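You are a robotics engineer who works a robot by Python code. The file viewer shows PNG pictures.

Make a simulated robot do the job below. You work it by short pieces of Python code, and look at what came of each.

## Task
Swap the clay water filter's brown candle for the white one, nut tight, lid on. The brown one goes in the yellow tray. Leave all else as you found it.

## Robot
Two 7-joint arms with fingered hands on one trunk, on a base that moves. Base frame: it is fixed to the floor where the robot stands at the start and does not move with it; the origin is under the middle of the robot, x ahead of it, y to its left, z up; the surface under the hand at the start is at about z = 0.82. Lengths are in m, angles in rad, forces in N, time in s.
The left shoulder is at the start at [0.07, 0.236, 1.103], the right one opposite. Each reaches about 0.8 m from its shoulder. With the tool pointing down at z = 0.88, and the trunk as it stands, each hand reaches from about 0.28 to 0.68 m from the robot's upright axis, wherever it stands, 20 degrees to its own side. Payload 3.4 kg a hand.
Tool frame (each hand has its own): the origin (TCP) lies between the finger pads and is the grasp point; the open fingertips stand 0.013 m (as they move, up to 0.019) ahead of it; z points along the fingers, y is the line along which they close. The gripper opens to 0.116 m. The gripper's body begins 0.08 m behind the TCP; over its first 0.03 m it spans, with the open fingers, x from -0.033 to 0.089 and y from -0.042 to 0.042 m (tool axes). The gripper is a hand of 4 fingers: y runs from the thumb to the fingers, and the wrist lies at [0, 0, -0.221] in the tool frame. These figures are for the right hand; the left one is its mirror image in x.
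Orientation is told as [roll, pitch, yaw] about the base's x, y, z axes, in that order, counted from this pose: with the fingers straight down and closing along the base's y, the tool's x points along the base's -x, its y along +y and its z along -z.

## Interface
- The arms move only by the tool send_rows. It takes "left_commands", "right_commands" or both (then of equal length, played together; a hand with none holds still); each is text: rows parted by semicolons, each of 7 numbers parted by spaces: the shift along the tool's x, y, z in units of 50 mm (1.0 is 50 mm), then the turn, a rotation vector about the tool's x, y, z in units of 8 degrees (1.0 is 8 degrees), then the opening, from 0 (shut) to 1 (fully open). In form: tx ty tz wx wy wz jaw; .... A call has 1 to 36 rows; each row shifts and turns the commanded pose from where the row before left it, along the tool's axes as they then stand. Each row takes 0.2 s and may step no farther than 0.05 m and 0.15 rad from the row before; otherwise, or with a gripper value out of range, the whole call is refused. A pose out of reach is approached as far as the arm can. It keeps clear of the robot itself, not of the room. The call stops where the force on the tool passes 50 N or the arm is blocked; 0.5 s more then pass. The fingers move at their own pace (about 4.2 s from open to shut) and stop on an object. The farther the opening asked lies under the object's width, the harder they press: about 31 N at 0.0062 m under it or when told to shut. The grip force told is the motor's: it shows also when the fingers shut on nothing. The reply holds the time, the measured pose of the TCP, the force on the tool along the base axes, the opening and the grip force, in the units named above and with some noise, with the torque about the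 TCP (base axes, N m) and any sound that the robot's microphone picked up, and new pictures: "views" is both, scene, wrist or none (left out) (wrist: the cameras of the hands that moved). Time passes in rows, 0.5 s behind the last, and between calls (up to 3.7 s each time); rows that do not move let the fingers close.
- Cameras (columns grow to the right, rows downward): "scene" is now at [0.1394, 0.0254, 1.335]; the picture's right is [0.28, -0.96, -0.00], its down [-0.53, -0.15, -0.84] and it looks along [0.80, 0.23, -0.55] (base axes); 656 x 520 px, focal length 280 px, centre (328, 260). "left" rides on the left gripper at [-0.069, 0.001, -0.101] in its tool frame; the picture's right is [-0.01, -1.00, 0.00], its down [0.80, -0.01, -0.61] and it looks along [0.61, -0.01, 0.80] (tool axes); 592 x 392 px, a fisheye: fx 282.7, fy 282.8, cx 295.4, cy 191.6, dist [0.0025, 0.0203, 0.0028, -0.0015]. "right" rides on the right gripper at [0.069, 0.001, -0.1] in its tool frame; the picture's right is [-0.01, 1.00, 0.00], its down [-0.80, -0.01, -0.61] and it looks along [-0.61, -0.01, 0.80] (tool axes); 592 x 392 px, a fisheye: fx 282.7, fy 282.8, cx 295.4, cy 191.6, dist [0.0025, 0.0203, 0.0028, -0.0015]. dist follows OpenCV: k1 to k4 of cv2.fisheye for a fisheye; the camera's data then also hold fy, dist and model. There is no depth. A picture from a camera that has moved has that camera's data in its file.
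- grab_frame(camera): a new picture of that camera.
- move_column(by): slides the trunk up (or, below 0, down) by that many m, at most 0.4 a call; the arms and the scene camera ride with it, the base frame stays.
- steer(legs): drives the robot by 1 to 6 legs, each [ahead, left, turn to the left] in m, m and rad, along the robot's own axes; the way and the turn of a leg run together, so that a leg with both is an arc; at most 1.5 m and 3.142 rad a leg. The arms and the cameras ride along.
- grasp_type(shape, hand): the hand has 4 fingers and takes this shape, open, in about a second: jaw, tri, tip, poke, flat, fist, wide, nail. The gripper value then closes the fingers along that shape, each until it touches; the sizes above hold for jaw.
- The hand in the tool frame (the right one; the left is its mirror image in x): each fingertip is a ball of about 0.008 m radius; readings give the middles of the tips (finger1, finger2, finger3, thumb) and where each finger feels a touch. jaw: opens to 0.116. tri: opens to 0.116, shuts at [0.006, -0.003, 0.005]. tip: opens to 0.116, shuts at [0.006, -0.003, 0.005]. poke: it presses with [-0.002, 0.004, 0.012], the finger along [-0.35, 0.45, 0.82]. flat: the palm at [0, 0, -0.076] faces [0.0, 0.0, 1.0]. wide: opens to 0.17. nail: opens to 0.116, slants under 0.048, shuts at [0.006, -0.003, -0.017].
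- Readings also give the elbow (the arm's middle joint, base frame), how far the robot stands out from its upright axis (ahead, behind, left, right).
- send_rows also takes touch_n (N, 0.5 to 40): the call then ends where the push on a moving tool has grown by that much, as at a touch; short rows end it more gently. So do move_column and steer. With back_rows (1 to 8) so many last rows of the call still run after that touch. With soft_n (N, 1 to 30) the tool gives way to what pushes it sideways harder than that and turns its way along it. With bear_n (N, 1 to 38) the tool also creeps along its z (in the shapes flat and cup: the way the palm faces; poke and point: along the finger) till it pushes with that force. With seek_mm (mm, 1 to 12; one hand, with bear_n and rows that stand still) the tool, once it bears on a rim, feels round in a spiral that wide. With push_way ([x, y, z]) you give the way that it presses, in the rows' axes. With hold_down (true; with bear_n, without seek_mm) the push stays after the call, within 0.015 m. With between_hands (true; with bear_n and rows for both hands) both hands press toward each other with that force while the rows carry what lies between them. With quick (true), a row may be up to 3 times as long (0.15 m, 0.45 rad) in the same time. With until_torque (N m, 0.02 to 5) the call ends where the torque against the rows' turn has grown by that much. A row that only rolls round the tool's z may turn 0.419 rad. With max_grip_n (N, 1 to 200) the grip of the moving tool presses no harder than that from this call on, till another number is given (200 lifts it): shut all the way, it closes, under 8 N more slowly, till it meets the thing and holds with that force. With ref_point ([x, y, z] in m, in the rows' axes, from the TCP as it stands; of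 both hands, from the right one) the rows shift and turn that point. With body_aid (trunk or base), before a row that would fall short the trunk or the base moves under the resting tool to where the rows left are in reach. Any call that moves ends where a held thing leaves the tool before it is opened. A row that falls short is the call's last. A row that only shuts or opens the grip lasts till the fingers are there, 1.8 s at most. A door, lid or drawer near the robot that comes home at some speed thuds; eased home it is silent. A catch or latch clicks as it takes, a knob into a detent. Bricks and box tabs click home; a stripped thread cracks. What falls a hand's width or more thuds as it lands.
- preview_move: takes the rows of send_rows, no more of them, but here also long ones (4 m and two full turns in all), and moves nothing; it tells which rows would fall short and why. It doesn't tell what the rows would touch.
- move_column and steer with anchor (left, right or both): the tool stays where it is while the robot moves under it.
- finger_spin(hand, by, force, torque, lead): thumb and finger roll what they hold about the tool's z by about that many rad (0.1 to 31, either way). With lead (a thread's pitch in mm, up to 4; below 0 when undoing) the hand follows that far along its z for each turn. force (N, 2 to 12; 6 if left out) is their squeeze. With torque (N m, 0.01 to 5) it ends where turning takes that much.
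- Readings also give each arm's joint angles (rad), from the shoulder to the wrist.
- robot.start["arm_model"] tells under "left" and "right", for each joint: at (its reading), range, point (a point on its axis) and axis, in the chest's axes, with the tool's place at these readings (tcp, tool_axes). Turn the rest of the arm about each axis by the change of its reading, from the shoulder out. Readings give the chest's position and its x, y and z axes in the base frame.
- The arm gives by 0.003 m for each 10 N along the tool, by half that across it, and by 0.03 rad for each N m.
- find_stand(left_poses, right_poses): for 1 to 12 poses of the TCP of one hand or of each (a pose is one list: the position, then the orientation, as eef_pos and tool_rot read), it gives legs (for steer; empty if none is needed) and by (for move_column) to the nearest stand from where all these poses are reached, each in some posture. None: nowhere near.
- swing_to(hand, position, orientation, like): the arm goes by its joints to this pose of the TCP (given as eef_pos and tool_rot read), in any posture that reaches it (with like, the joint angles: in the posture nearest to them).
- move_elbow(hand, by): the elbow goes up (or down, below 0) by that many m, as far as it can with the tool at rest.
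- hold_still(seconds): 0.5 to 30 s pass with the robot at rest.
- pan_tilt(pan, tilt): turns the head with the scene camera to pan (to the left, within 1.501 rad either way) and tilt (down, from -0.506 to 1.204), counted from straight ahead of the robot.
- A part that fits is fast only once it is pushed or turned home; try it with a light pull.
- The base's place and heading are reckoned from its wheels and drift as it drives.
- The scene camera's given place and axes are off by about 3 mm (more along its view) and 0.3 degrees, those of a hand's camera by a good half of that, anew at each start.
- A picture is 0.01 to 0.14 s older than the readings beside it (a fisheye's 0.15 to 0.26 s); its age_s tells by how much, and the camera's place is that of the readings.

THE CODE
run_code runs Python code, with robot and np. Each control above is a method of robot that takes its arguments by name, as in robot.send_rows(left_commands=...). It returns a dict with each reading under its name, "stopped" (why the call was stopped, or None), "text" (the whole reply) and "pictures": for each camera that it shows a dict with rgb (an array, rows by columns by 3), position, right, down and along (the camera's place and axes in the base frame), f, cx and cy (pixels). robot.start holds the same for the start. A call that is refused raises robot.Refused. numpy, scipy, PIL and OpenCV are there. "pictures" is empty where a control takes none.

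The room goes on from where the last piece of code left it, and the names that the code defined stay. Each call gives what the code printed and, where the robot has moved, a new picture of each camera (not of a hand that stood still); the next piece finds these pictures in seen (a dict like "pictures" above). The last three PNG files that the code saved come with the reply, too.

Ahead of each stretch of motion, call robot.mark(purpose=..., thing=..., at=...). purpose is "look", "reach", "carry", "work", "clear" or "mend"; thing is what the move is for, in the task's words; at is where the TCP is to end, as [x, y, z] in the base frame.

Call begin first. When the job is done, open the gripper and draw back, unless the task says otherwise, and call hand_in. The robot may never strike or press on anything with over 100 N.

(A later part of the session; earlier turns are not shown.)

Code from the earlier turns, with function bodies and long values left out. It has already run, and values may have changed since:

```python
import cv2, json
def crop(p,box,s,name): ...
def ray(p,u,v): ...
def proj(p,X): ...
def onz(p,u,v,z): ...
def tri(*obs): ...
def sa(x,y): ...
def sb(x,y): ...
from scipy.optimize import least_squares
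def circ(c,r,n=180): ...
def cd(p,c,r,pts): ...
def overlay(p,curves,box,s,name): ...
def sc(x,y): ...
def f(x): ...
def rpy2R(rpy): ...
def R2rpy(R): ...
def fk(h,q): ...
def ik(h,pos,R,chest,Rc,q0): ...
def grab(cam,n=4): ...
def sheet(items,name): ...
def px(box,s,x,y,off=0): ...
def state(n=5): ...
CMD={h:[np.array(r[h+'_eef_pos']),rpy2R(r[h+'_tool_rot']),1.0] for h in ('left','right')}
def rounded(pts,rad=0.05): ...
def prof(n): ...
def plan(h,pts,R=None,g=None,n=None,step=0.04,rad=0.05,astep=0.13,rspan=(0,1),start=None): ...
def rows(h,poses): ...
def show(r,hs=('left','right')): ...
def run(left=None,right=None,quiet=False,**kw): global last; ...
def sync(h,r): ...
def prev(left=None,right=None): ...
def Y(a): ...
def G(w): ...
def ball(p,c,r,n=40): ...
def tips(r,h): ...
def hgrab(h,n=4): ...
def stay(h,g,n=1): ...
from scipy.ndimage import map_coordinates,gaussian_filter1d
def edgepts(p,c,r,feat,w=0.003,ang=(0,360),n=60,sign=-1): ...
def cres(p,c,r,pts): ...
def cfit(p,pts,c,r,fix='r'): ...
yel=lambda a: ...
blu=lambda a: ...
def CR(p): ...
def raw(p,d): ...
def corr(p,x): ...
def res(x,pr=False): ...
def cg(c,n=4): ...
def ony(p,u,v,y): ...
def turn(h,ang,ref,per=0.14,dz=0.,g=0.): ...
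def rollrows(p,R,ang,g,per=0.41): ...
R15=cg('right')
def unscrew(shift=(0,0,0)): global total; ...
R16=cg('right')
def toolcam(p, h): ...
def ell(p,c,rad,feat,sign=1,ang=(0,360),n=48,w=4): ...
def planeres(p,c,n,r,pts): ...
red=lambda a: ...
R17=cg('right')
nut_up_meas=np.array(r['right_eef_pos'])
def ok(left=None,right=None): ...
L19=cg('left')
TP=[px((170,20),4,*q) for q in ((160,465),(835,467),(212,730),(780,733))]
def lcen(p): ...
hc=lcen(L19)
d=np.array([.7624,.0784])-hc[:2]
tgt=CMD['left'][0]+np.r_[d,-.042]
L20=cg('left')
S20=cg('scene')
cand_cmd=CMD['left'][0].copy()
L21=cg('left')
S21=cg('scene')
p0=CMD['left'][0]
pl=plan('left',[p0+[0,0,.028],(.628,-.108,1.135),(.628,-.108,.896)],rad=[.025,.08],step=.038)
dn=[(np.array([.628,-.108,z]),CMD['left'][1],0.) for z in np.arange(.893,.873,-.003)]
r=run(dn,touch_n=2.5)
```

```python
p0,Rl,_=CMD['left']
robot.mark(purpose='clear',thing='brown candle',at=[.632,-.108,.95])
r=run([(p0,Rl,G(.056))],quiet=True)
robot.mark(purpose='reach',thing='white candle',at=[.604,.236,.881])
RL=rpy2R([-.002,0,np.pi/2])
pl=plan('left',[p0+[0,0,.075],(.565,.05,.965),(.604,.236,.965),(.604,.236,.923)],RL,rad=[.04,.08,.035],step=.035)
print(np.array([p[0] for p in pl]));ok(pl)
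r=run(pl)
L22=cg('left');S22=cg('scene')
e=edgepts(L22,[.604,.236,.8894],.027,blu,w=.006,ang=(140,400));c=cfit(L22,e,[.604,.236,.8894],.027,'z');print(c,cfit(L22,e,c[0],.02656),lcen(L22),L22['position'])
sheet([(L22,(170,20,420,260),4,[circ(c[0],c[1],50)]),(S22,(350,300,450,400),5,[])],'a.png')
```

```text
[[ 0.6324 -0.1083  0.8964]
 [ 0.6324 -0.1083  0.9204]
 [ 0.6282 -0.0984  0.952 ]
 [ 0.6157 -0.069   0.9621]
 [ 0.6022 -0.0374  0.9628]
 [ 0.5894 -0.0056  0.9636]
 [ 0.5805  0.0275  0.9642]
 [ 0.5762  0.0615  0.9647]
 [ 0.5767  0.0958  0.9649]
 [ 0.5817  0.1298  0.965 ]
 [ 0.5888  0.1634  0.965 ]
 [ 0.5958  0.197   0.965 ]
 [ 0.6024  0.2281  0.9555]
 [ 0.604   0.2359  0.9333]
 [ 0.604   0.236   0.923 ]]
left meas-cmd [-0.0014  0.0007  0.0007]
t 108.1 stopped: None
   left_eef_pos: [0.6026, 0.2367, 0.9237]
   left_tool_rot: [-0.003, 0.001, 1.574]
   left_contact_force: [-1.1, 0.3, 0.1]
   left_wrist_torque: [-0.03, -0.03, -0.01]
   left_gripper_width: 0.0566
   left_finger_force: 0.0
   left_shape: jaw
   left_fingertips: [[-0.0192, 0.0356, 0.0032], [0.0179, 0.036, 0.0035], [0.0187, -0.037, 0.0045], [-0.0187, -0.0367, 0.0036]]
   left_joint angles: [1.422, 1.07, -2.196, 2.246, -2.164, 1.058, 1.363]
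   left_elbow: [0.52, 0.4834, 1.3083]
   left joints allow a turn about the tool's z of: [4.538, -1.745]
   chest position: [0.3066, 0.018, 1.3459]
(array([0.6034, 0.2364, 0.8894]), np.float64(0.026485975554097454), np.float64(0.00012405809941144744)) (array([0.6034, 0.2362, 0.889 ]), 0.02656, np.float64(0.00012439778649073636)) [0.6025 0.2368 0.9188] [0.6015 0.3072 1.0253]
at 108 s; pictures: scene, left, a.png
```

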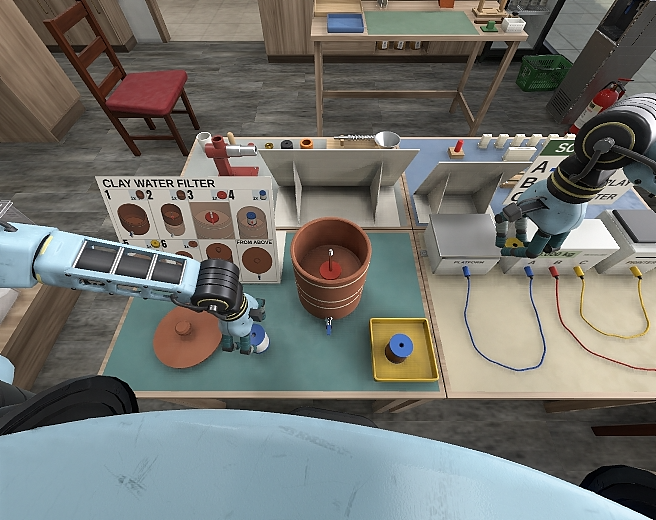

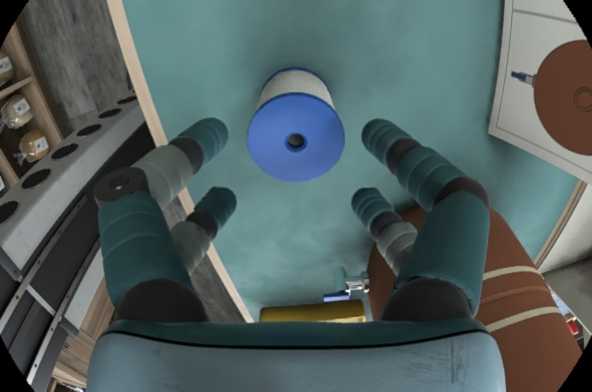

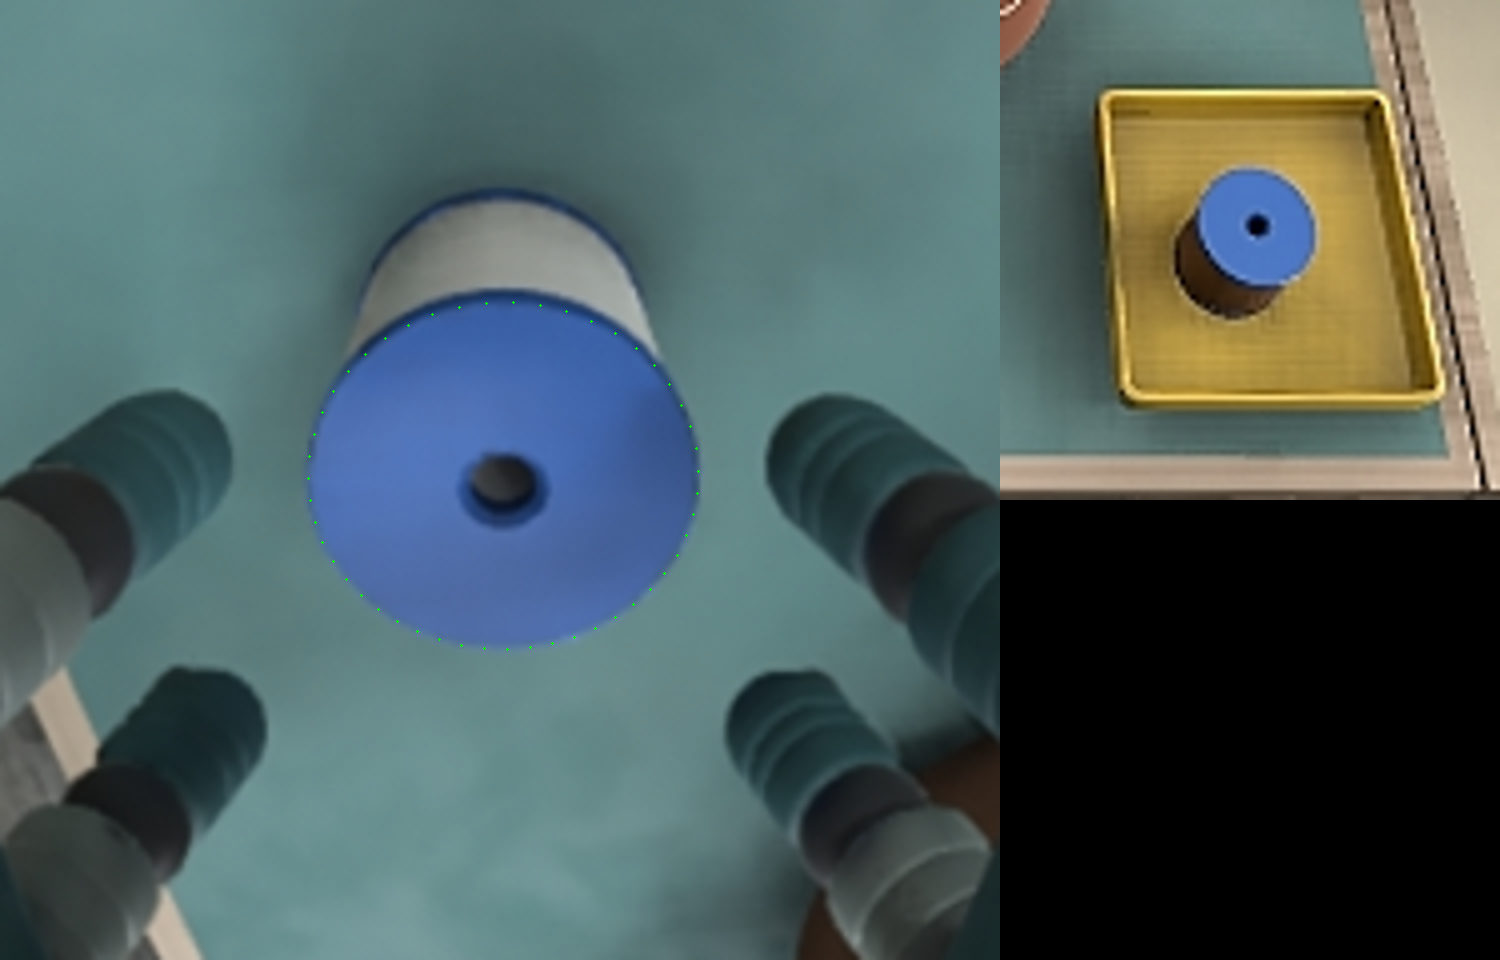

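```python
tgt=CMD['left'][0]+[.0007,-.0005,-.0425]
pl=plan('left',[tgt],n=5);pl+=[(tgt,pl[-1][1],0.)]
r=run(pl,max_grip_n=18)
L23=cg('left')
assert .033<r['left_gripper_width']<.040
robot.mark(purpose='carry',thing='white candle',at=[.7635,.078,1.024])
pl=plan('left',[tgt+[0,0,.27],(.7632,.0772,1.148),(.7632,.0772,1.1175)],rad=[.11,.025],step=.038)
print(np.array([p[0] for p in pl]));ok(pl)
r=run(pl)
L24=cg('left');S24=cg('scene');print(L24['position'],L21['position'])
sheet([(L21,(150,0,440,260),2.7,[]),(L24,(150,0,440,260),2.7,[])],'a.png')
sheet([(S21,(290,190,370,290),7,[]),(S24,(290,190,370,290),7,[])],'b.png')
```

```text
left meas-cmd [-0.0027 -0.001  -0.0014]
t 111.1 stopped: None
   left_eef_pos: [0.602, 0.2345, 0.8791]
   left_tool_rot: [-0.002, 0.001, 1.574]
   left_contact_force: [-0.7, -0.6, 1.3]
   left_wrist_torque: [0.01, -0.02, -0.05]
   left_gripper_width: 0.0386
   left_finger_force: 12.5
   left_shape: jaw
   left_fingertips: [[-0.0188, 0.0268, 0.0039], [0.0196, 0.0241, 0.0047], [0.0199, -0.0244, 0.0033], [-0.0187, -0.0266, 0.0044]]
   left_touch: [[-0.0164, 0.0233, 0.0042], [0.0139, 0.0201, 0.0037], [0.0154, -0.0186, 0.0038], [-0.0171, -0.0215, 0.0039]]
   left_joint angles: [1.309, 0.986, -2.199, 2.124, -2.239, 0.979, 1.4]
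   left_elbow: [0.5355, 0.4688, 1.2879]
   left joints allow a turn about the tool's z of: [4.538, -1.745]
   chest position: [0.3068, 0.0178, 1.3459]
[[0.6047 0.2355 0.8914]
 [0.6047 0.2355 0.9169]
 [0.6047 0.2355 0.9533]
 [0.6047 0.2355 0.9897]
 [0.6047 0.2355 1.0261]
 [0.6056 0.2346 1.0625]
 [0.6121 0.2281 1.0975]
 [0.6272 0.213  1.1266]
 [0.6498 0.1904 1.1434]
 [0.6752 0.1651 1.1491]
 [0.7009 0.1394 1.149 ]
 [0.7267 0.1137 1.1486]
 [0.7524 0.088  1.147 ]
 [0.763  0.0774 1.1284]
 [0.7632 0.0772 1.1175]]
left meas-cmd [-0.0014  0.0003 -0.0009]
t 115.3 stopped: None
   left_eef_pos: [0.7618, 0.0775, 1.1166]
   left_tool_rot: [-0.003, -0.001, 1.574]
   left_contact_force: [-0.4, -0.2, -0.9]
   left_wrist_torque: [0.0, -0.01, 0.01]
   left_gripper_width: 0.038
   left_finger_force: 18.2
   left_shape: jaw
   left_fingertips: [[-0.0187, 0.0262, 0.0037], [0.0196, 0.0241, 0.0047], [0.0195, -0.0232, 0.003], [-0.0187, -0.0266, 0.0044]]
   left_touch: [[-0.0157, 0.022, 0.0043], [0.0138, 0.021, 0.004], [0.0165, -0.0185, 0.0039], [-0.0169, -0.0234, 0.0043]]
   left_joint angles: [1.733, 0.463, -1.777, 1.716, -1.45, 1.415, 1.232]
   left_elbow: [0.6234, 0.351, 1.383]
   left joints allow a turn about the tool's z of: [4.189, -1.745]
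   chest position: [0.3086, 0.0166, 1.3464]
[0.7591 0.1471 1.2197] [0.7607 0.149  1.2208]
at 115 s; pictures: scene, left, a.png, b.png
```

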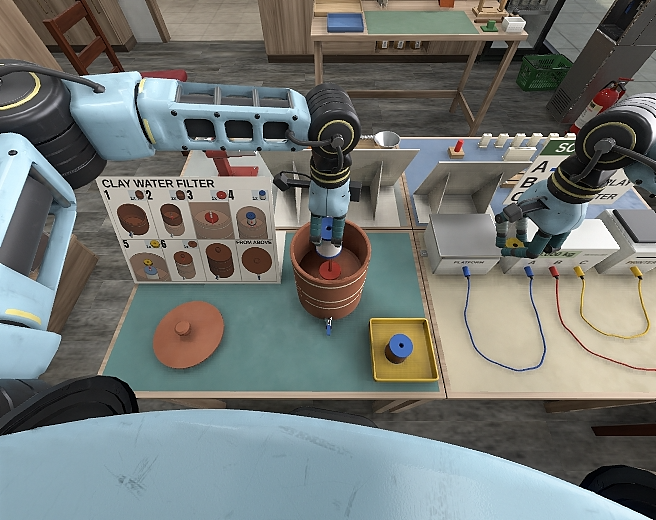

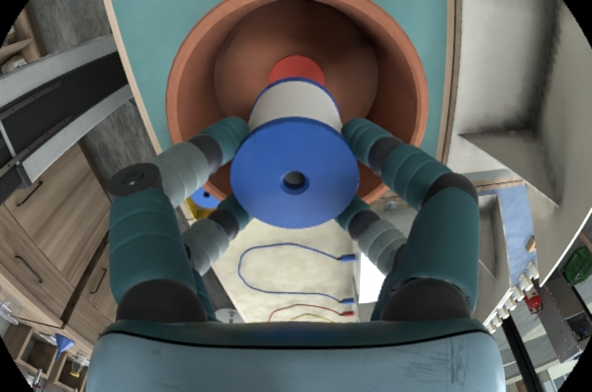

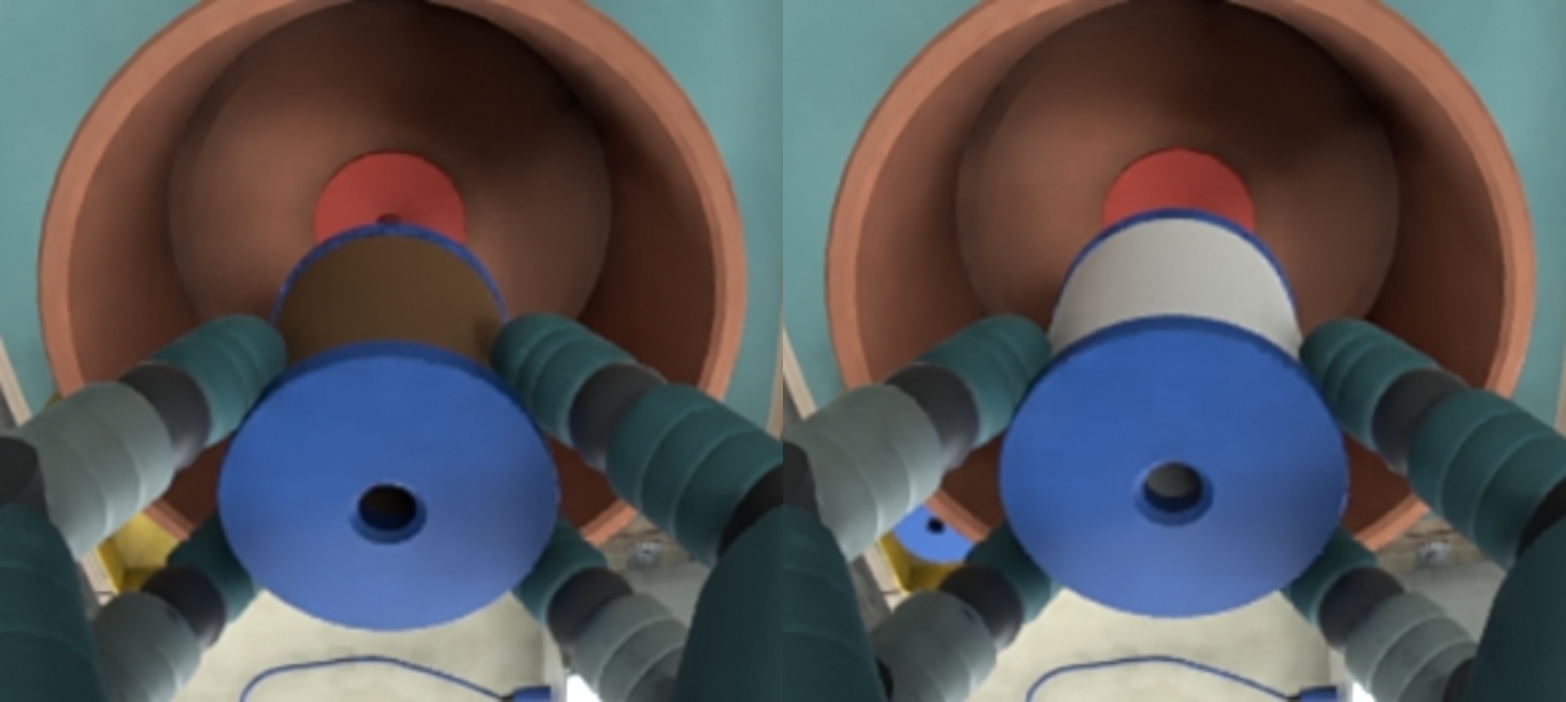

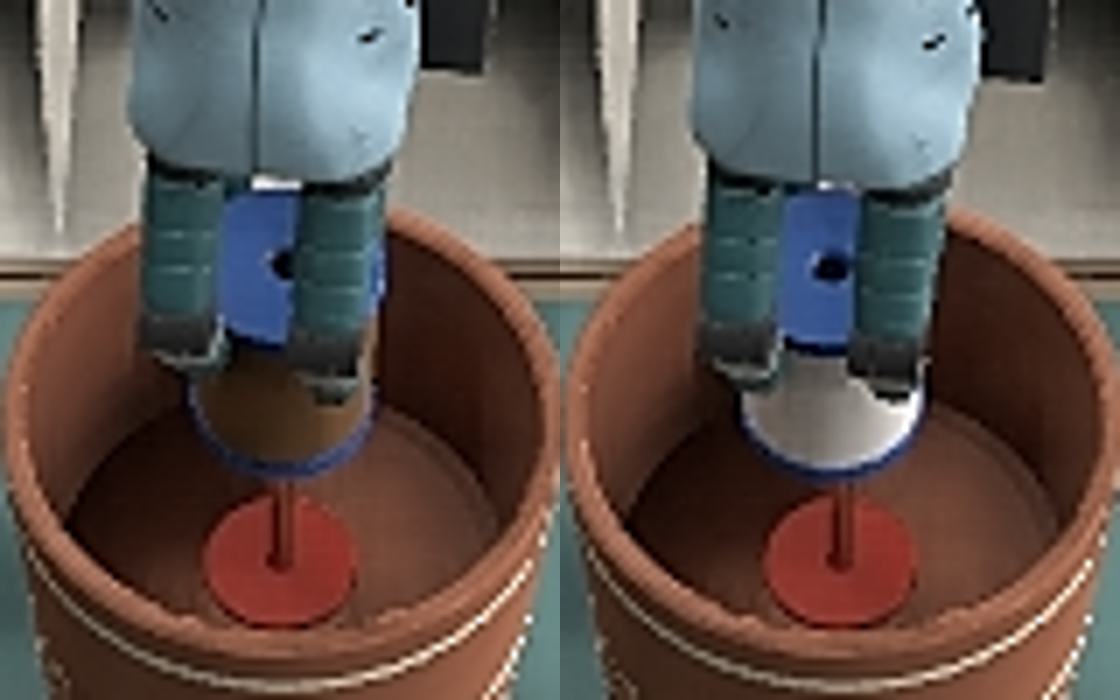

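```python
org=lambda a:a[...,0]-a[...,1]
def edgepts(p,c,r,feat,w=0.003,ang=(0,360),n=60,sign=-1):
    from scipy.ndimage import spline_filter
    img=spline_filter(feat(p['rgb'].astype(float)));out=[]
    for a in np.radians(np.linspace(*ang,n,endpoint=False)):
        rs=np.linspace(r-w,r+w,61);q=proj(p,np.array(c)+np.outer(rs,[np.cos(a),np.sin(a),0]))
        if q.min()<1: continue
        v=map_coordinates(img,[q[:,1],q[:,0]],order=3,prefilter=False,mode='mirror');g=gaussian_filter1d(v,3,order=1,mode='nearest')*sign
        i=np.argmax(g)
        if 2<i<58: out.append(q[i])
    return np.array(out).reshape(-1,2)
def candle(p,uv):
    c0=onz(p,*uv,p['position'][2]-.0938)
    e=edgepts(p,c0,.0266,blu,ang=(155,385));t=cfit(p,e,c0,.02656)
    b0=t[0]-[0,0,.068]
    e=edgepts(p,b0,.0266,blu,w=.003,ang=(35,145));b=cfit(p,e,b0,.02656)
    b2=least_squares(lambda x:cres(p,np.r_[x,b0[2]],.02656,e),b0[:2],loss='soft_l1',f_scale=.0003).x
    return t,b,np.r_[b2,b0[2]]
def rim(p,angs=((-12,50),(130,180)),z=1.054):
    c0=np.array([.7624,.0784,z]);e=np.vstack([edgepts(p,c0,.0865,org,w=.005,ang=a,n=30) for a in angs]);return cfit(p,e,c0,.0865,'z')
for nm,p,uv in (('L19',L19,(291.4,143)),('L20',L20,(293.4,189)),('L21',L21,(293.4,189)),('L22',L22,(295.3,142)),('L23',L23,(294.4,181.5)),('L24',L24,(294.4,181.5))):
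    if nm in('L19','L22'):
        c0=onz(p,*uv,p['position'][2]-.1355);e=edgepts(p,c0,.0266,blu,ang=(155,385));t=cfit(p,e,c0,.02656);b0=t[0]-[0,0,.068];e=edgepts(p,b0,.0266,blu,w=.003,ang=(45,135));print(nm,t,least_squares(lambda x:cres(p,np.r_[x,b0[2]],.02656,e),b0[:2],loss='soft_l1',f_scale=.0003).x)
    else: print(nm,*candle(p,uv),sep='\n   ')
    if nm in('L19','L20','L21','L24'): print('   rim',rim(p))
print('stud',onz(L19,*px((170,20),4,485,550),1.0487),onz(L20,*px((170,40),4,498,692),1.0487))
for p in (L21,L24): print('washer',cfit(p,edgepts(p,[.762,.079,.965],.026,org,w=.004,ang=(15,165)),[.762,.079,.965],.026,'z'))
```

```text
L19 (array([0.7623, 0.0782, 1.0327]), 0.02656, np.float64(9.872705652529397e-05)) [0.7627 0.0779]
   rim (array([0.7625, 0.0757, 1.054 ]), np.float64(0.08727419911651225), np.float64(0.0007870849959598694))
L20
   (array([0.7629, 0.0766, 1.0325]), 0.02656, np.float64(9.242497878491231e-05))
   (array([0.7633, 0.077 , 0.966 ]), 0.02656, np.float64(0.00012421420879412756))
   [0.7633 0.0766 0.9645]
   rim (array([0.7635, 0.073 , 1.054 ]), np.float64(0.08904019125403133), np.float64(0.00012042554255179359))
L21
   (array([0.7619, 0.0779, 1.127 ]), 0.02656, np.float64(0.00011386963308479978))
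   (array([0.7625, 0.0778, 1.0605]), 0.02656, np.float64(8.772440599553996e-05))
   [0.7625 0.0775 1.059 ]
   rim (array([0.7635, 0.0746, 1.054 ]), np.float64(0.08809075122843626), np.float64(9.795500621111178e-05))
L22 (array([0.6034, 0.236 , 0.8888]), 0.02656, np.float64(0.0001028790804695765)) [0.6036 0.2361]
L23
   (array([0.6011, 0.2355, 0.8885]), 0.02656, np.float64(0.00012573379785296766))
   (array([0.6017, 0.2362, 0.8249]), 0.02656, np.float64(0.00011308500955031753))
   [0.6017 0.2352 0.8205]
L24
   (array([0.76  , 0.0801, 1.1264]), 0.02656, np.float64(0.0001153729218071379))
   (array([0.7606, 0.0799, 1.0609]), 0.02656, np.float64(6.163204505082647e-05))
   [0.7607 0.0794 1.0584]
   rim (array([0.7622, 0.0745, 1.054 ]), np.float64(0.08745789790899478), np.float64(9.57024203719993e-05))
stud [0.7622 0.0788 1.0487] [0.7632 0.0781 1.0487]
washer (array([0.7633, 0.0769, 0.965 ]), np.float64(0.02572471962154045), np.float64(0.00011774569607648316))
washer (array([0.7622, 0.0769, 0.965 ]), np.float64(0.02550466134078037), np.float64(0.00018364108452799017))
at 115 s; pictures: none, as the robot has not moved
```

```python
p0,Rl,_=CMD['left'];p1=p0+[.0017,-.0029,-.003]
pl=[(p1-[0,0,.005*k],Rl,0.) for k in range(20)]
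r=run(pl,touch_n=5)
L25=cg('left');S25=cg('scene');print(L25['position'],L20['position']);print(*candle(L25,(294.4,181.5)),sep='\n')
sheet([(L25,(170,40,420,280),4,[]),(S25,(290,200,370,290),7,[])],'a.png')
```

```text
left meas-cmd [-0.0019  0.0005  0.0036]
t 120.3 stopped: stopped in row 20 (left hand): the force on the tool changed by as much as was asked; the commanded pose now lies on the row's line, as far along as the tool got
   left_eef_pos: [0.763, 0.0748, 1.0231]
   left_tool_rot: [-0.002, -0.001, 1.574]
   left_contact_force: [-0.2, -0.3, -0.1]
   left_wrist_torque: [0.01, 0.04, -0.02]
   left_gripper_width: 0.0381
   left_finger_force: 18.1
   left_shape: jaw
   left_fingertips: [[-0.0187, 0.0262, 0.0037], [0.0188, 0.0233, 0.0032], [0.019, -0.0243, 0.0041], [-0.0187, -0.0266, 0.0044]]
   left_touch: [[-0.0151, 0.022, 0.0037], [0.0153, 0.0205, 0.0039], [0.0156, -0.02, 0.0039], [-0.0167, -0.0233, 0.0036]]
   left_joint angles: [1.595, 0.405, -1.901, 1.641, -1.574, 1.246, 1.234]
   left_elbow: [0.6368, 0.3382, 1.3409]
   left joints allow a turn about the tool's z of: [4.189, -1.745]
   chest position: [0.3089, 0.017, 1.3444]
   stopped in row 20 (left hand): the force on the tool changed by as much as was asked; the commanded pose now lies on the row's line, as far along as the tool got
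[0.7615 0.1456 1.1261] [0.7622 0.1479 1.1268]
(array([0.7625, 0.0783, 1.0328]), 0.02656, np.float64(9.929969241973891e-05))
(array([0.7629, 0.0789, 0.9694]), 0.02656, np.float64(9.067039946086208e-05))
[0.763  0.0779 0.9648]
at 120 s; pictures: scene, left, a.png
```

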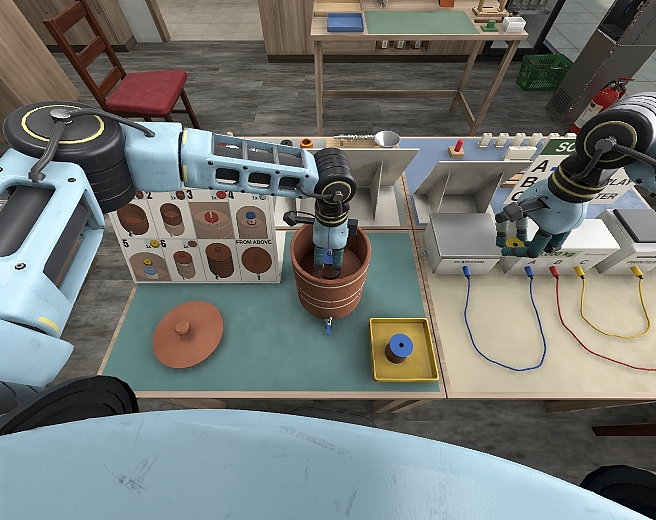

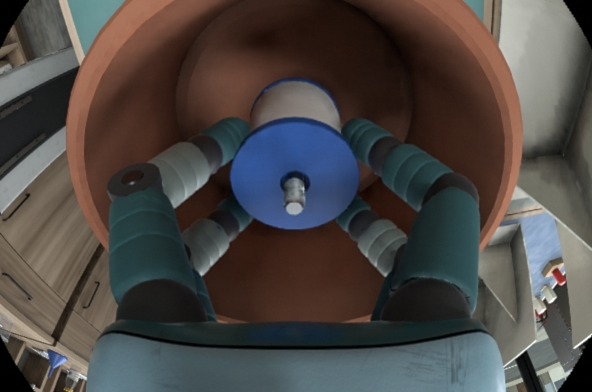

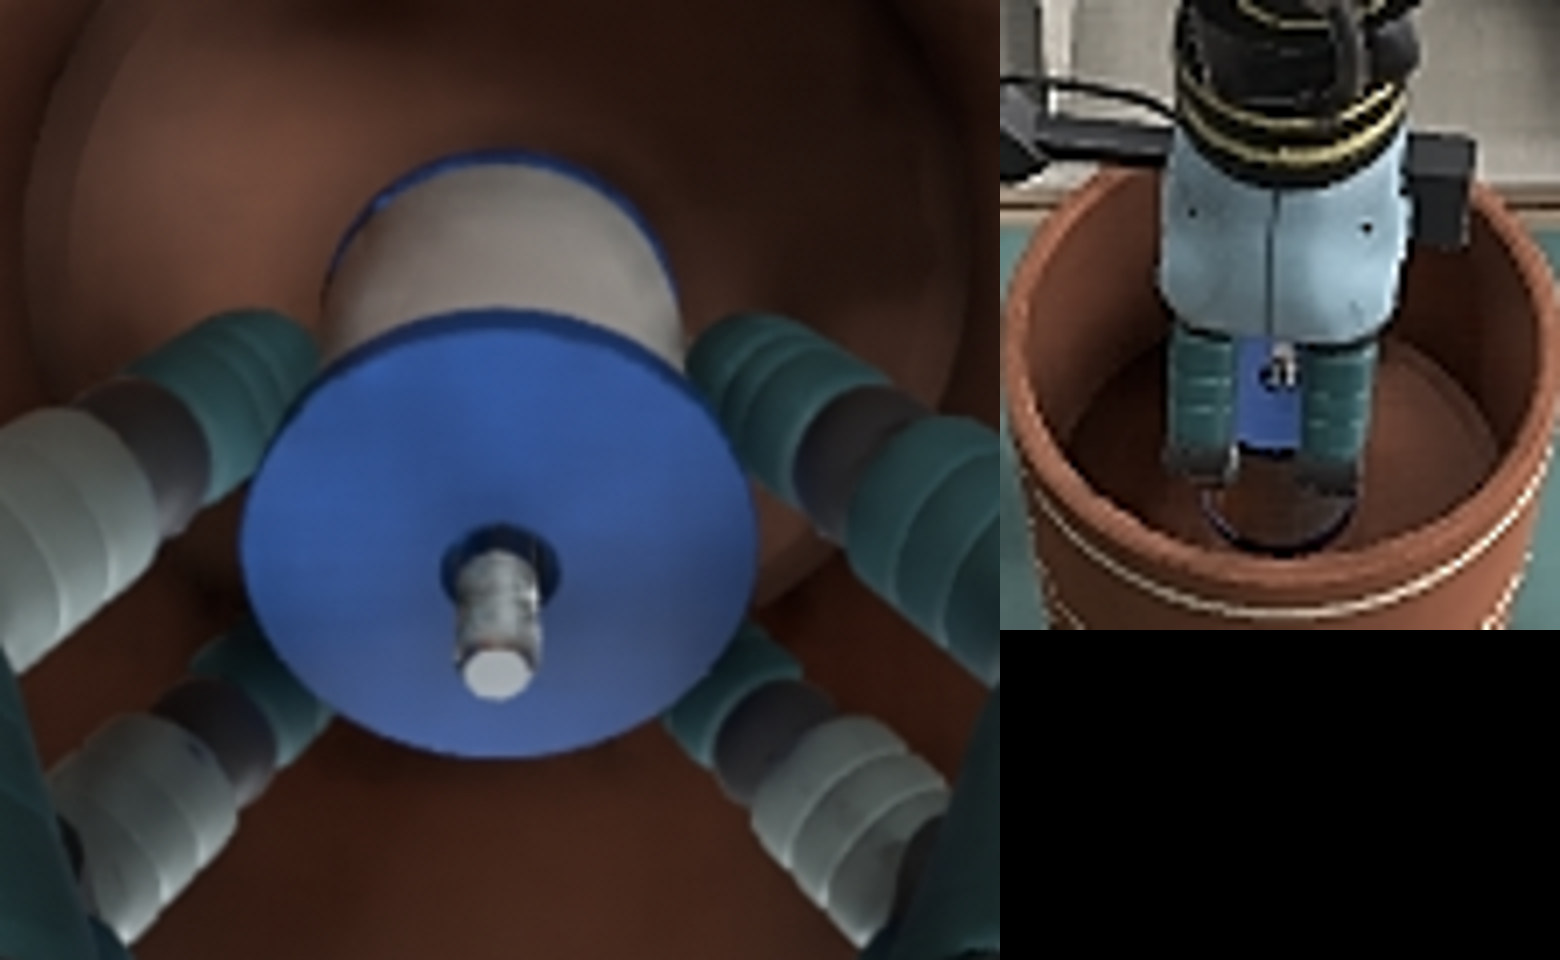

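```python
print(r['right_eef_pos'],CMD['right'][0])
CMD['right'][0]=np.array(r['right_eef_pos'])
p0,Rl,_=CMD['left']
robot.mark(purpose='clear',thing='white candle',at=[.735,.272,1.122])
pl=[(p0,Rl,G(.056))];r=run(pl,quiet=True)
pl=plan('left',[p0+[0,.001,.098],(.735,.272,1.122)],rad=.04,step=.035)
pr=stay('right',0.,2)+plan('right',[np.r_[nut_up_meas[:2],1.122],nut_up_meas],Y(-.62),rad=.04,step=.036,rspan=(.15,.9))
print(len(pl),len(pr));ok(pl,pr)
robot.mark(purpose='carry',thing='nut',at=[.7656,.0762,1.052])
r=run(pl,pr)
R26=cg('right');L26=cg('left');S26=cg('scene');print(R26['position'],R17['position'])
sheet([(R17,(110,0,480,280),2.1,[]),(R26,(110,0,480,280),2.1,[])],'a.png')
sheet([(R26,(220,80,380,230),4,[]),(L26,(270,235,370,325),8,[])],'b.png')
```

```text
[0.7699, -0.2604, 1.128] [ 0.77 -0.26  1.13]
11 15
left meas-cmd [-0.0008 -0.0013 -0.0002]
right meas-cmd [0.0025 0.0001 0.0021]
t 125.9 stopped: None
   left_eef_pos: [0.7342, 0.2707, 1.1218]
   left_tool_rot: [-0.003, 0.001, 1.574]
   left_contact_force: [-0.7, 0.6, -0.5]
   left_wrist_torque: [-0.02, -0.01, 0.01]
   left_gripper_width: 0.0563
   left_finger_force: 0.0
   left_shape: jaw
   left_fingertips: [[-0.0189, 0.036, 0.0042], [0.0188, 0.0365, 0.0046], [0.0189, -0.0371, 0.0033], [-0.0187, -0.0355, 0.0032]]
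   left_joint angles: [1.826, 1.108, -1.861, 2.023, -1.499, 1.463, 0.897]
   left_elbow: [0.5142, 0.4866, 1.3751]
   right_eef_pos: [0.7681, 0.0763, 1.0745]
   right_tool_rot: [0.004, -0.005, -0.624]
   right_contact_force: [-0.2, -0.6, -0.2]
   right_wrist_torque: [0.01, 0.01, -0.02]
   right_gripper_width: 0.0058
   right_finger_force: 9.2
   right_shape: jaw
   right_fingertips: [[0.0186, 0.0118, 0.0042], [-0.0192, 0.0047, 0.0012], [-0.0188, -0.006, 0.0013], [0.0214, -0.0063, 0.0027]]
   right_touch: [[0.0152, 0.009, 0.0034], [-0.0138, 0.0034, 0.0011], [-0.0142, -0.0052, 0.0017], [0.0183, -0.0059, 0.0012]]
   right_joint angles: [1.464, 0.065, -1.592, 1.339, -1.676, 1.517, -2.808]
   right_elbow: [0.6485, -0.2091, 1.3146]
   left joints allow a turn about the tool's z of: [3.84, -2.094]
   right joints allow a turn about the tool's z of: [5.934, -0.175]
   chest position: [0.3095, 0.0196, 1.3462]
[0.7127 0.1168 1.1735] [0.7113 0.1171 1.1729]
at 126 s; pictures: scene, right, left, a.png, b.png
```

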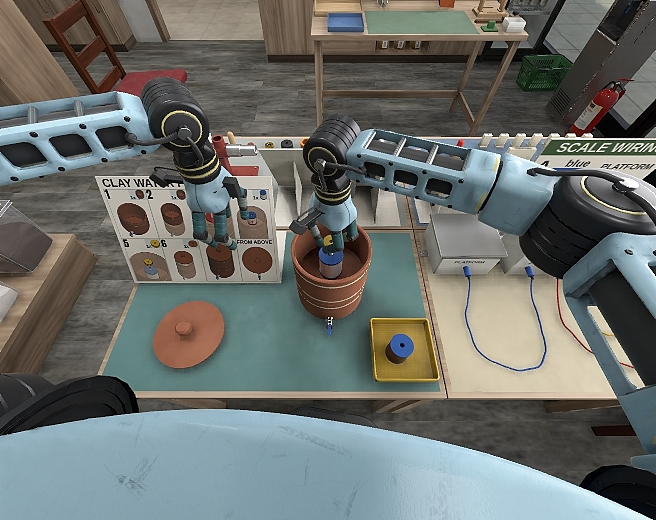

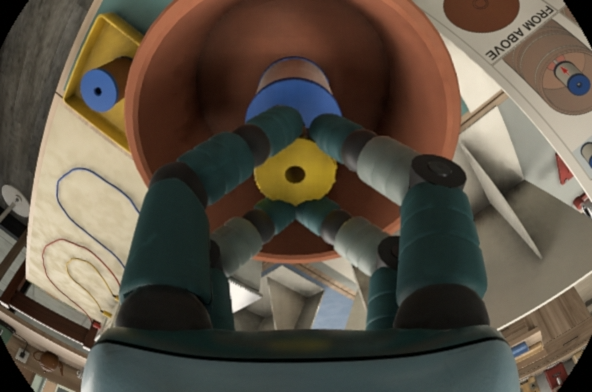

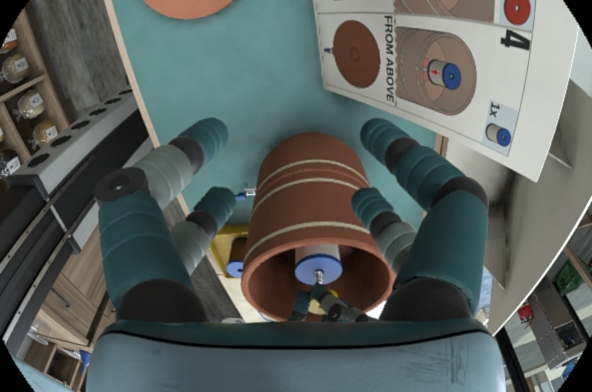

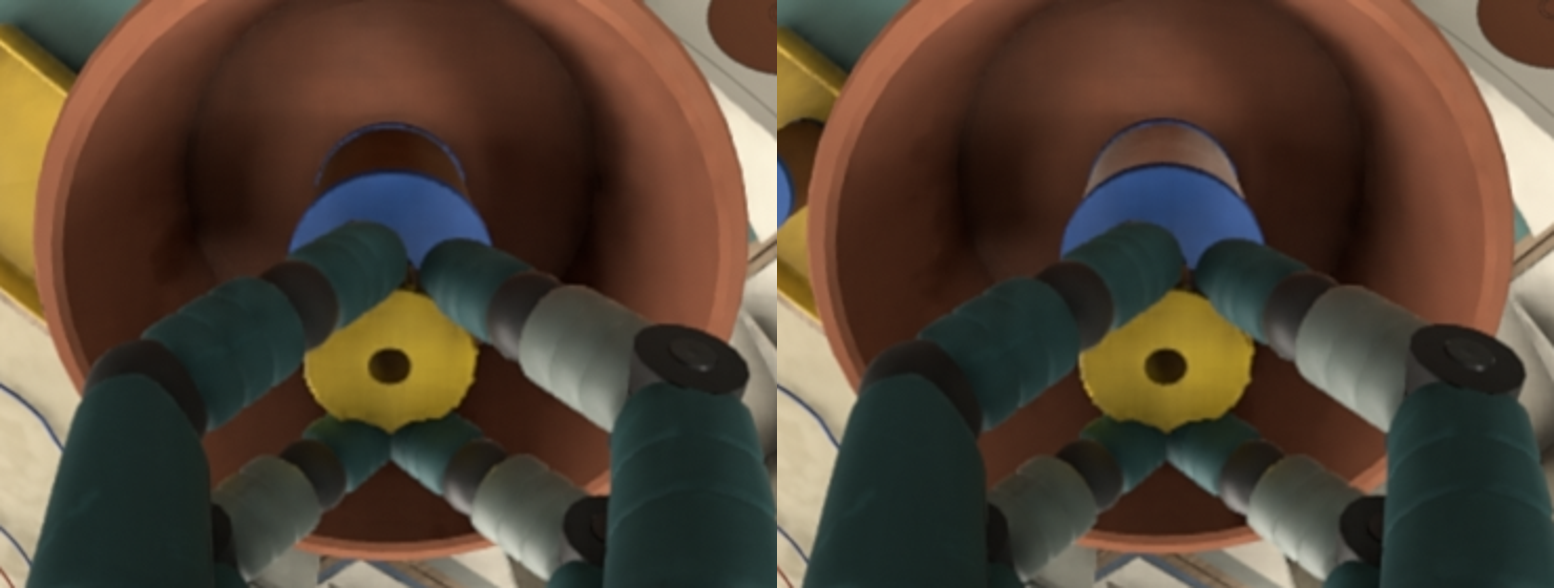

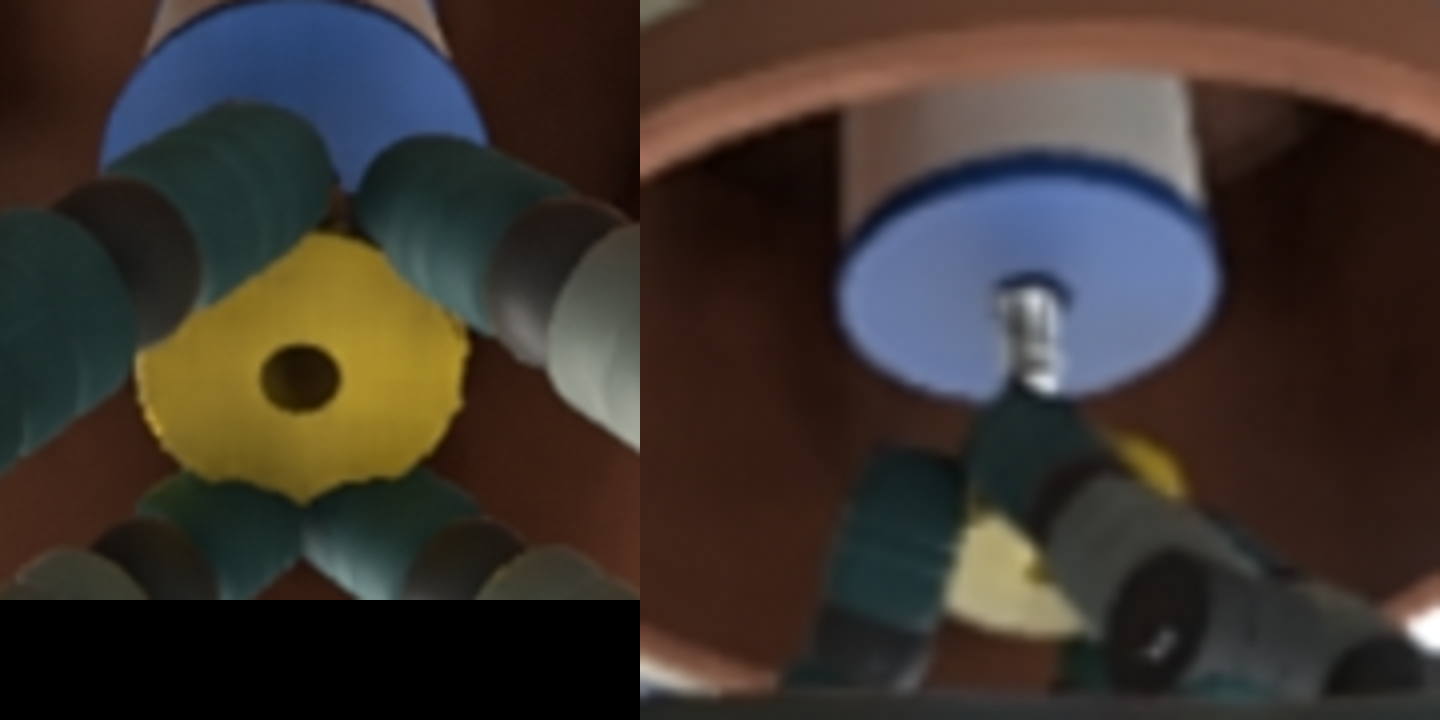

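```python
lum=lambda a:a.mean(-1)
def rimR(p,yaw):
    c0=np.array([.764,.0785,1.0555]);a0=np.degrees(yaw)
    e=np.vstack([edgepts(p,c0,.087,org,w=.005,ang=(a0+a,a0+b),n=25) for a,b in ((80,135),(-135,-80),(-15,15))])
    return cfit(p,e,c0,.087),e
def nutR(p):
    e=ell(p,(296,175),(10,8.3),red,1,(-20,200));e=np.vstack([e,ell(p,(296,175),(10,8.3),yel,1,(200,340),24)]);el=cv2.fitEllipse(e.astype(np.float32))
    o_,d=ray(p,*el[0]);return o_+d*.1178,el
for nm,p in (('R15',R15),('R16',R16),('R17',R17),('R26',R26)):
    f_,e=rimR(p,-.62);n_,el=nutR(p);print(nm,f_,len(e),n_,'nut-rim',n_-f_[0],np.round(el[0],2),np.round(el[1],2))
f_,e=rimR(R26,-.62);n_,el=nutR(R26);n15,_=nutR(R15);n15=R15['position']+(n15-R15['position'])*1.018
sheet([(R26,(110,0,480,280),4,[circ(f_[0],.087),circ(n_,.017,60)])],'a.png')
sheet([(R15,(245,125,355,225),7,[circ(n15,.017,90),circ(n15,.0042,20)]),(R26,(245,125,355,225),7,[circ(n_,.017,90),circ(n_,.0042,20)])],'b.png')
```

```text
R15 (array([0.7684, 0.079 , 1.0561]), 0.087, np.float64(0.0007208582020340988)) 75 [0.7667 0.0799 1.0534] nut-rim [-0.0016  0.0009 -0.0027] [298.44 176.46] [16.46 19.99]
R16 (array([0.7685, 0.0774, 1.0549]), 0.087, np.float64(0.0006463739020912654)) 75 [0.767  0.0784 1.0568] nut-rim [-0.0015  0.001   0.0019] [295.9  175.23] [16.34 20.32]
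R17 (array([0.7661, 0.0783, 1.0559]), 0.087, np.float64(0.0007121958673193108)) 75 [0.7649 0.0785 1.0754] nut-rim [-0.0012  0.0002  0.0194] [294.98 174.1 ] [16.72 20.27]
R26 (array([0.7655, 0.0768, 1.0543]), 0.087, np.float64(0.0010799805145229352)) 75 [0.7662 0.0779 1.076 ] nut-rim [0.0007 0.0011 0.0217] [294.59 174.36] [16.77 20.11]
at 126 s; pictures: a.png, b.png
```

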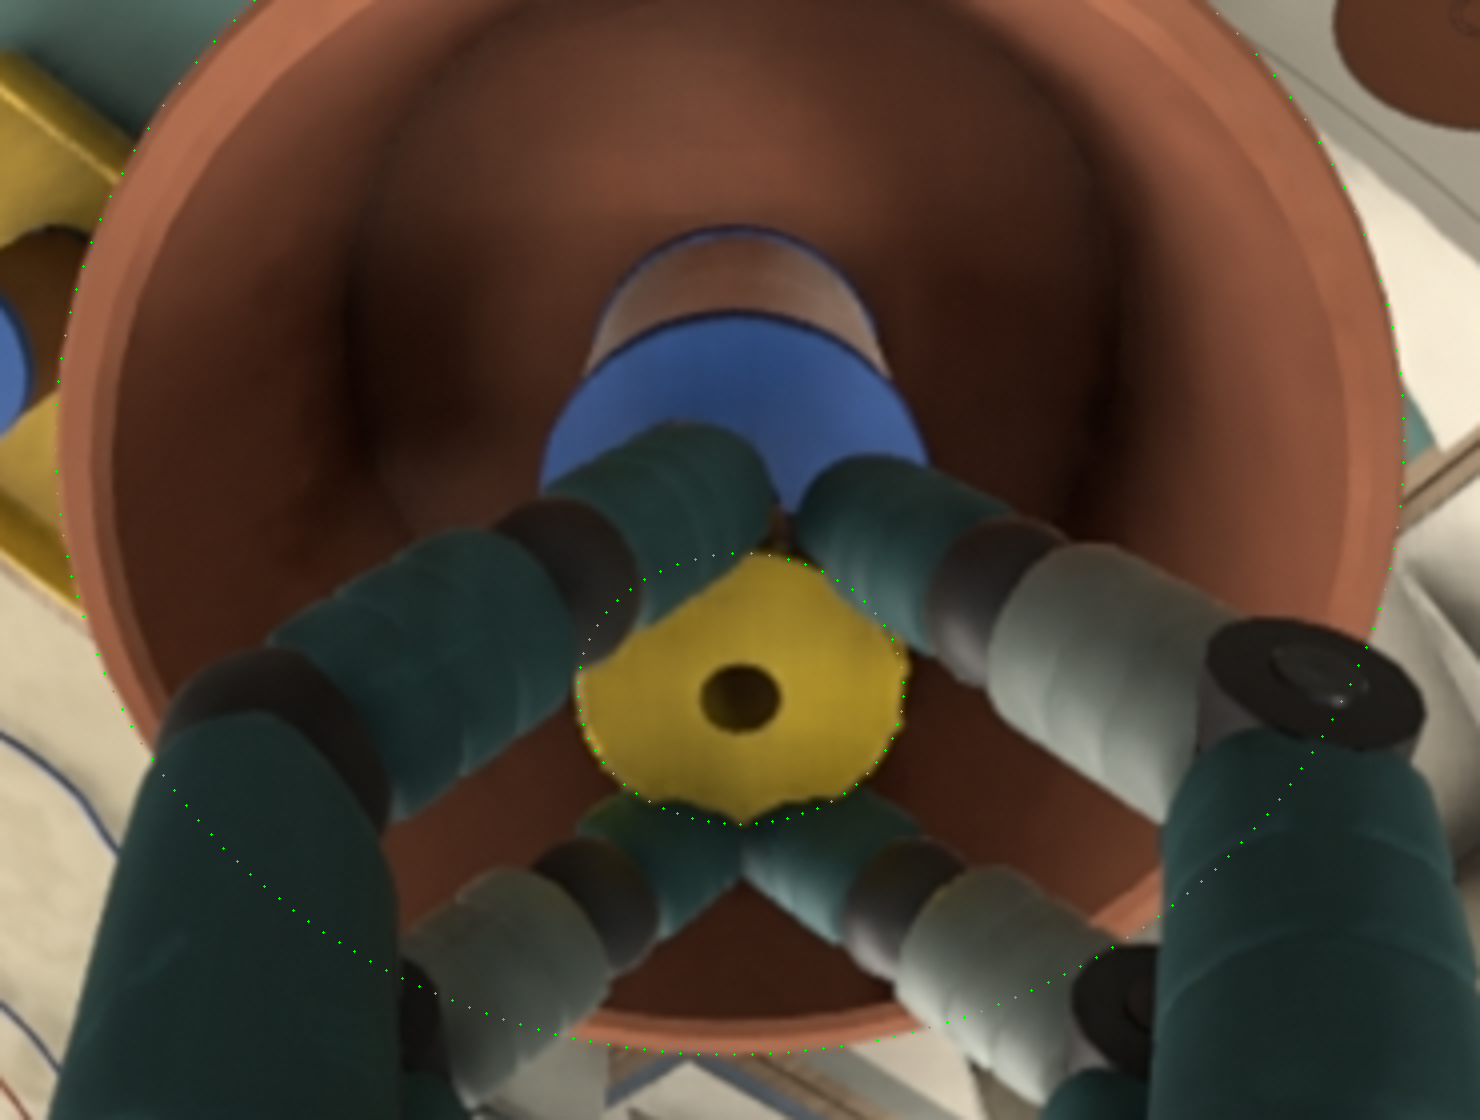

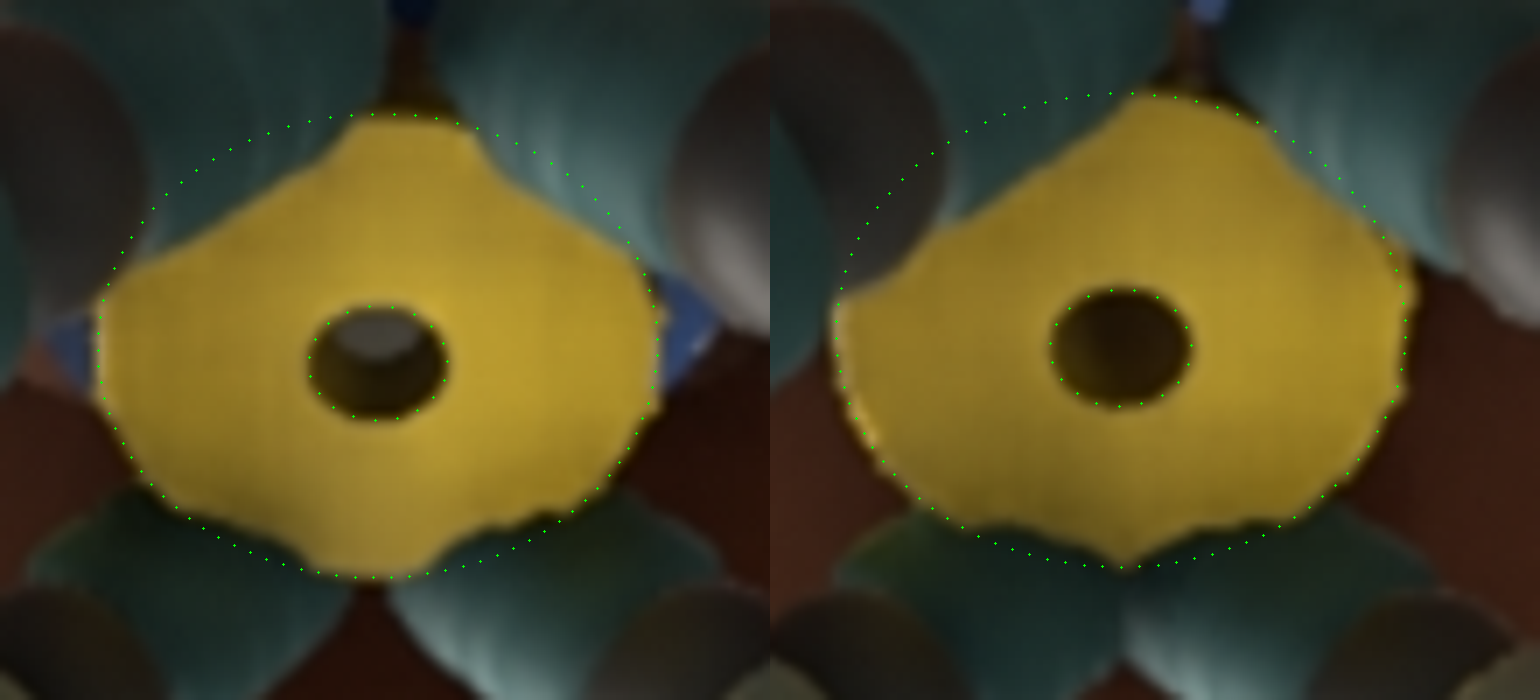

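```python
p0,Rn,_=CMD['right'];p1=p0+[-.0023,-.0002,-.004];nut_cmd_xy=p1.copy()
pr=[(p1-[0,0,.003*k],Rn,0.) for k in range(9)]
r=run(right=pr,touch_n=3)
R27=cg('right');L27=cg('left')
def chk(p,yaw):
    f_,e=rimR(p,yaw);n_,el=nutR(p);print(f_[0],n_,'nut-rim',n_-f_[0],np.round(el[0],2),np.round(el[1],2));return n_
n_=chk(R27,-.62)
sheet([(R27,(220,90,380,240),4.8,[circ(n_,.017,60)]),(L27,(270,235,370,325),8,[])],'b.png')
```

```text
right meas-cmd [ 0.0008 -0.0002  0.0155]
t 127.7 stopped: stopped in row 6 (right hand): the force on the tool changed by as much as was asked; the commanded pose now lies on the row's line, as far along as the tool got
   right_eef_pos: [0.7641, 0.0758, 1.0599]
   right_tool_rot: [0.003, -0.004, -0.626]
   right_contact_force: [1.2, 1.6, 1.1]
   right_wrist_torque: [0.03, -0.03, -0.01]
   right_gripper_width: 0.0055
   right_finger_force: 11.3
   right_shape: jaw
   right_fingertips: [[0.0186, 0.0118, 0.0042], [-0.0192, 0.0047, 0.0012], [-0.0188, -0.006, 0.0013], [0.0214, -0.0063, 0.0027]]
   right_touch: [[0.0146, 0.0093, 0.0033], [-0.0137, 0.0032, 0.0011], [-0.0142, -0.0049, 0.0023], [0.0184, -0.0065, 0.0012]]
   right_joint angles: [1.442, 0.075, -1.611, 1.351, -1.693, 1.491, -2.801]
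   right_elbow: [0.6474, -0.2088, 1.3069]
   right joints allow a turn about the tool's z of: [5.934, -0.175]
   chest position: [0.3083, 0.0204, 1.3442]
   stopped in row 6 (right hand): the force on the tool changed by as much as was asked; the commanded pose now lies on the row's line, as far along as the tool got
[0.7657 0.0777 1.0547] [0.7639 0.0772 1.0612] nut-rim [-0.0018 -0.0005  0.0066] [294.62 174.55] [16.66 20.14]
at 128 s; pictures: scene, right, b.png
```

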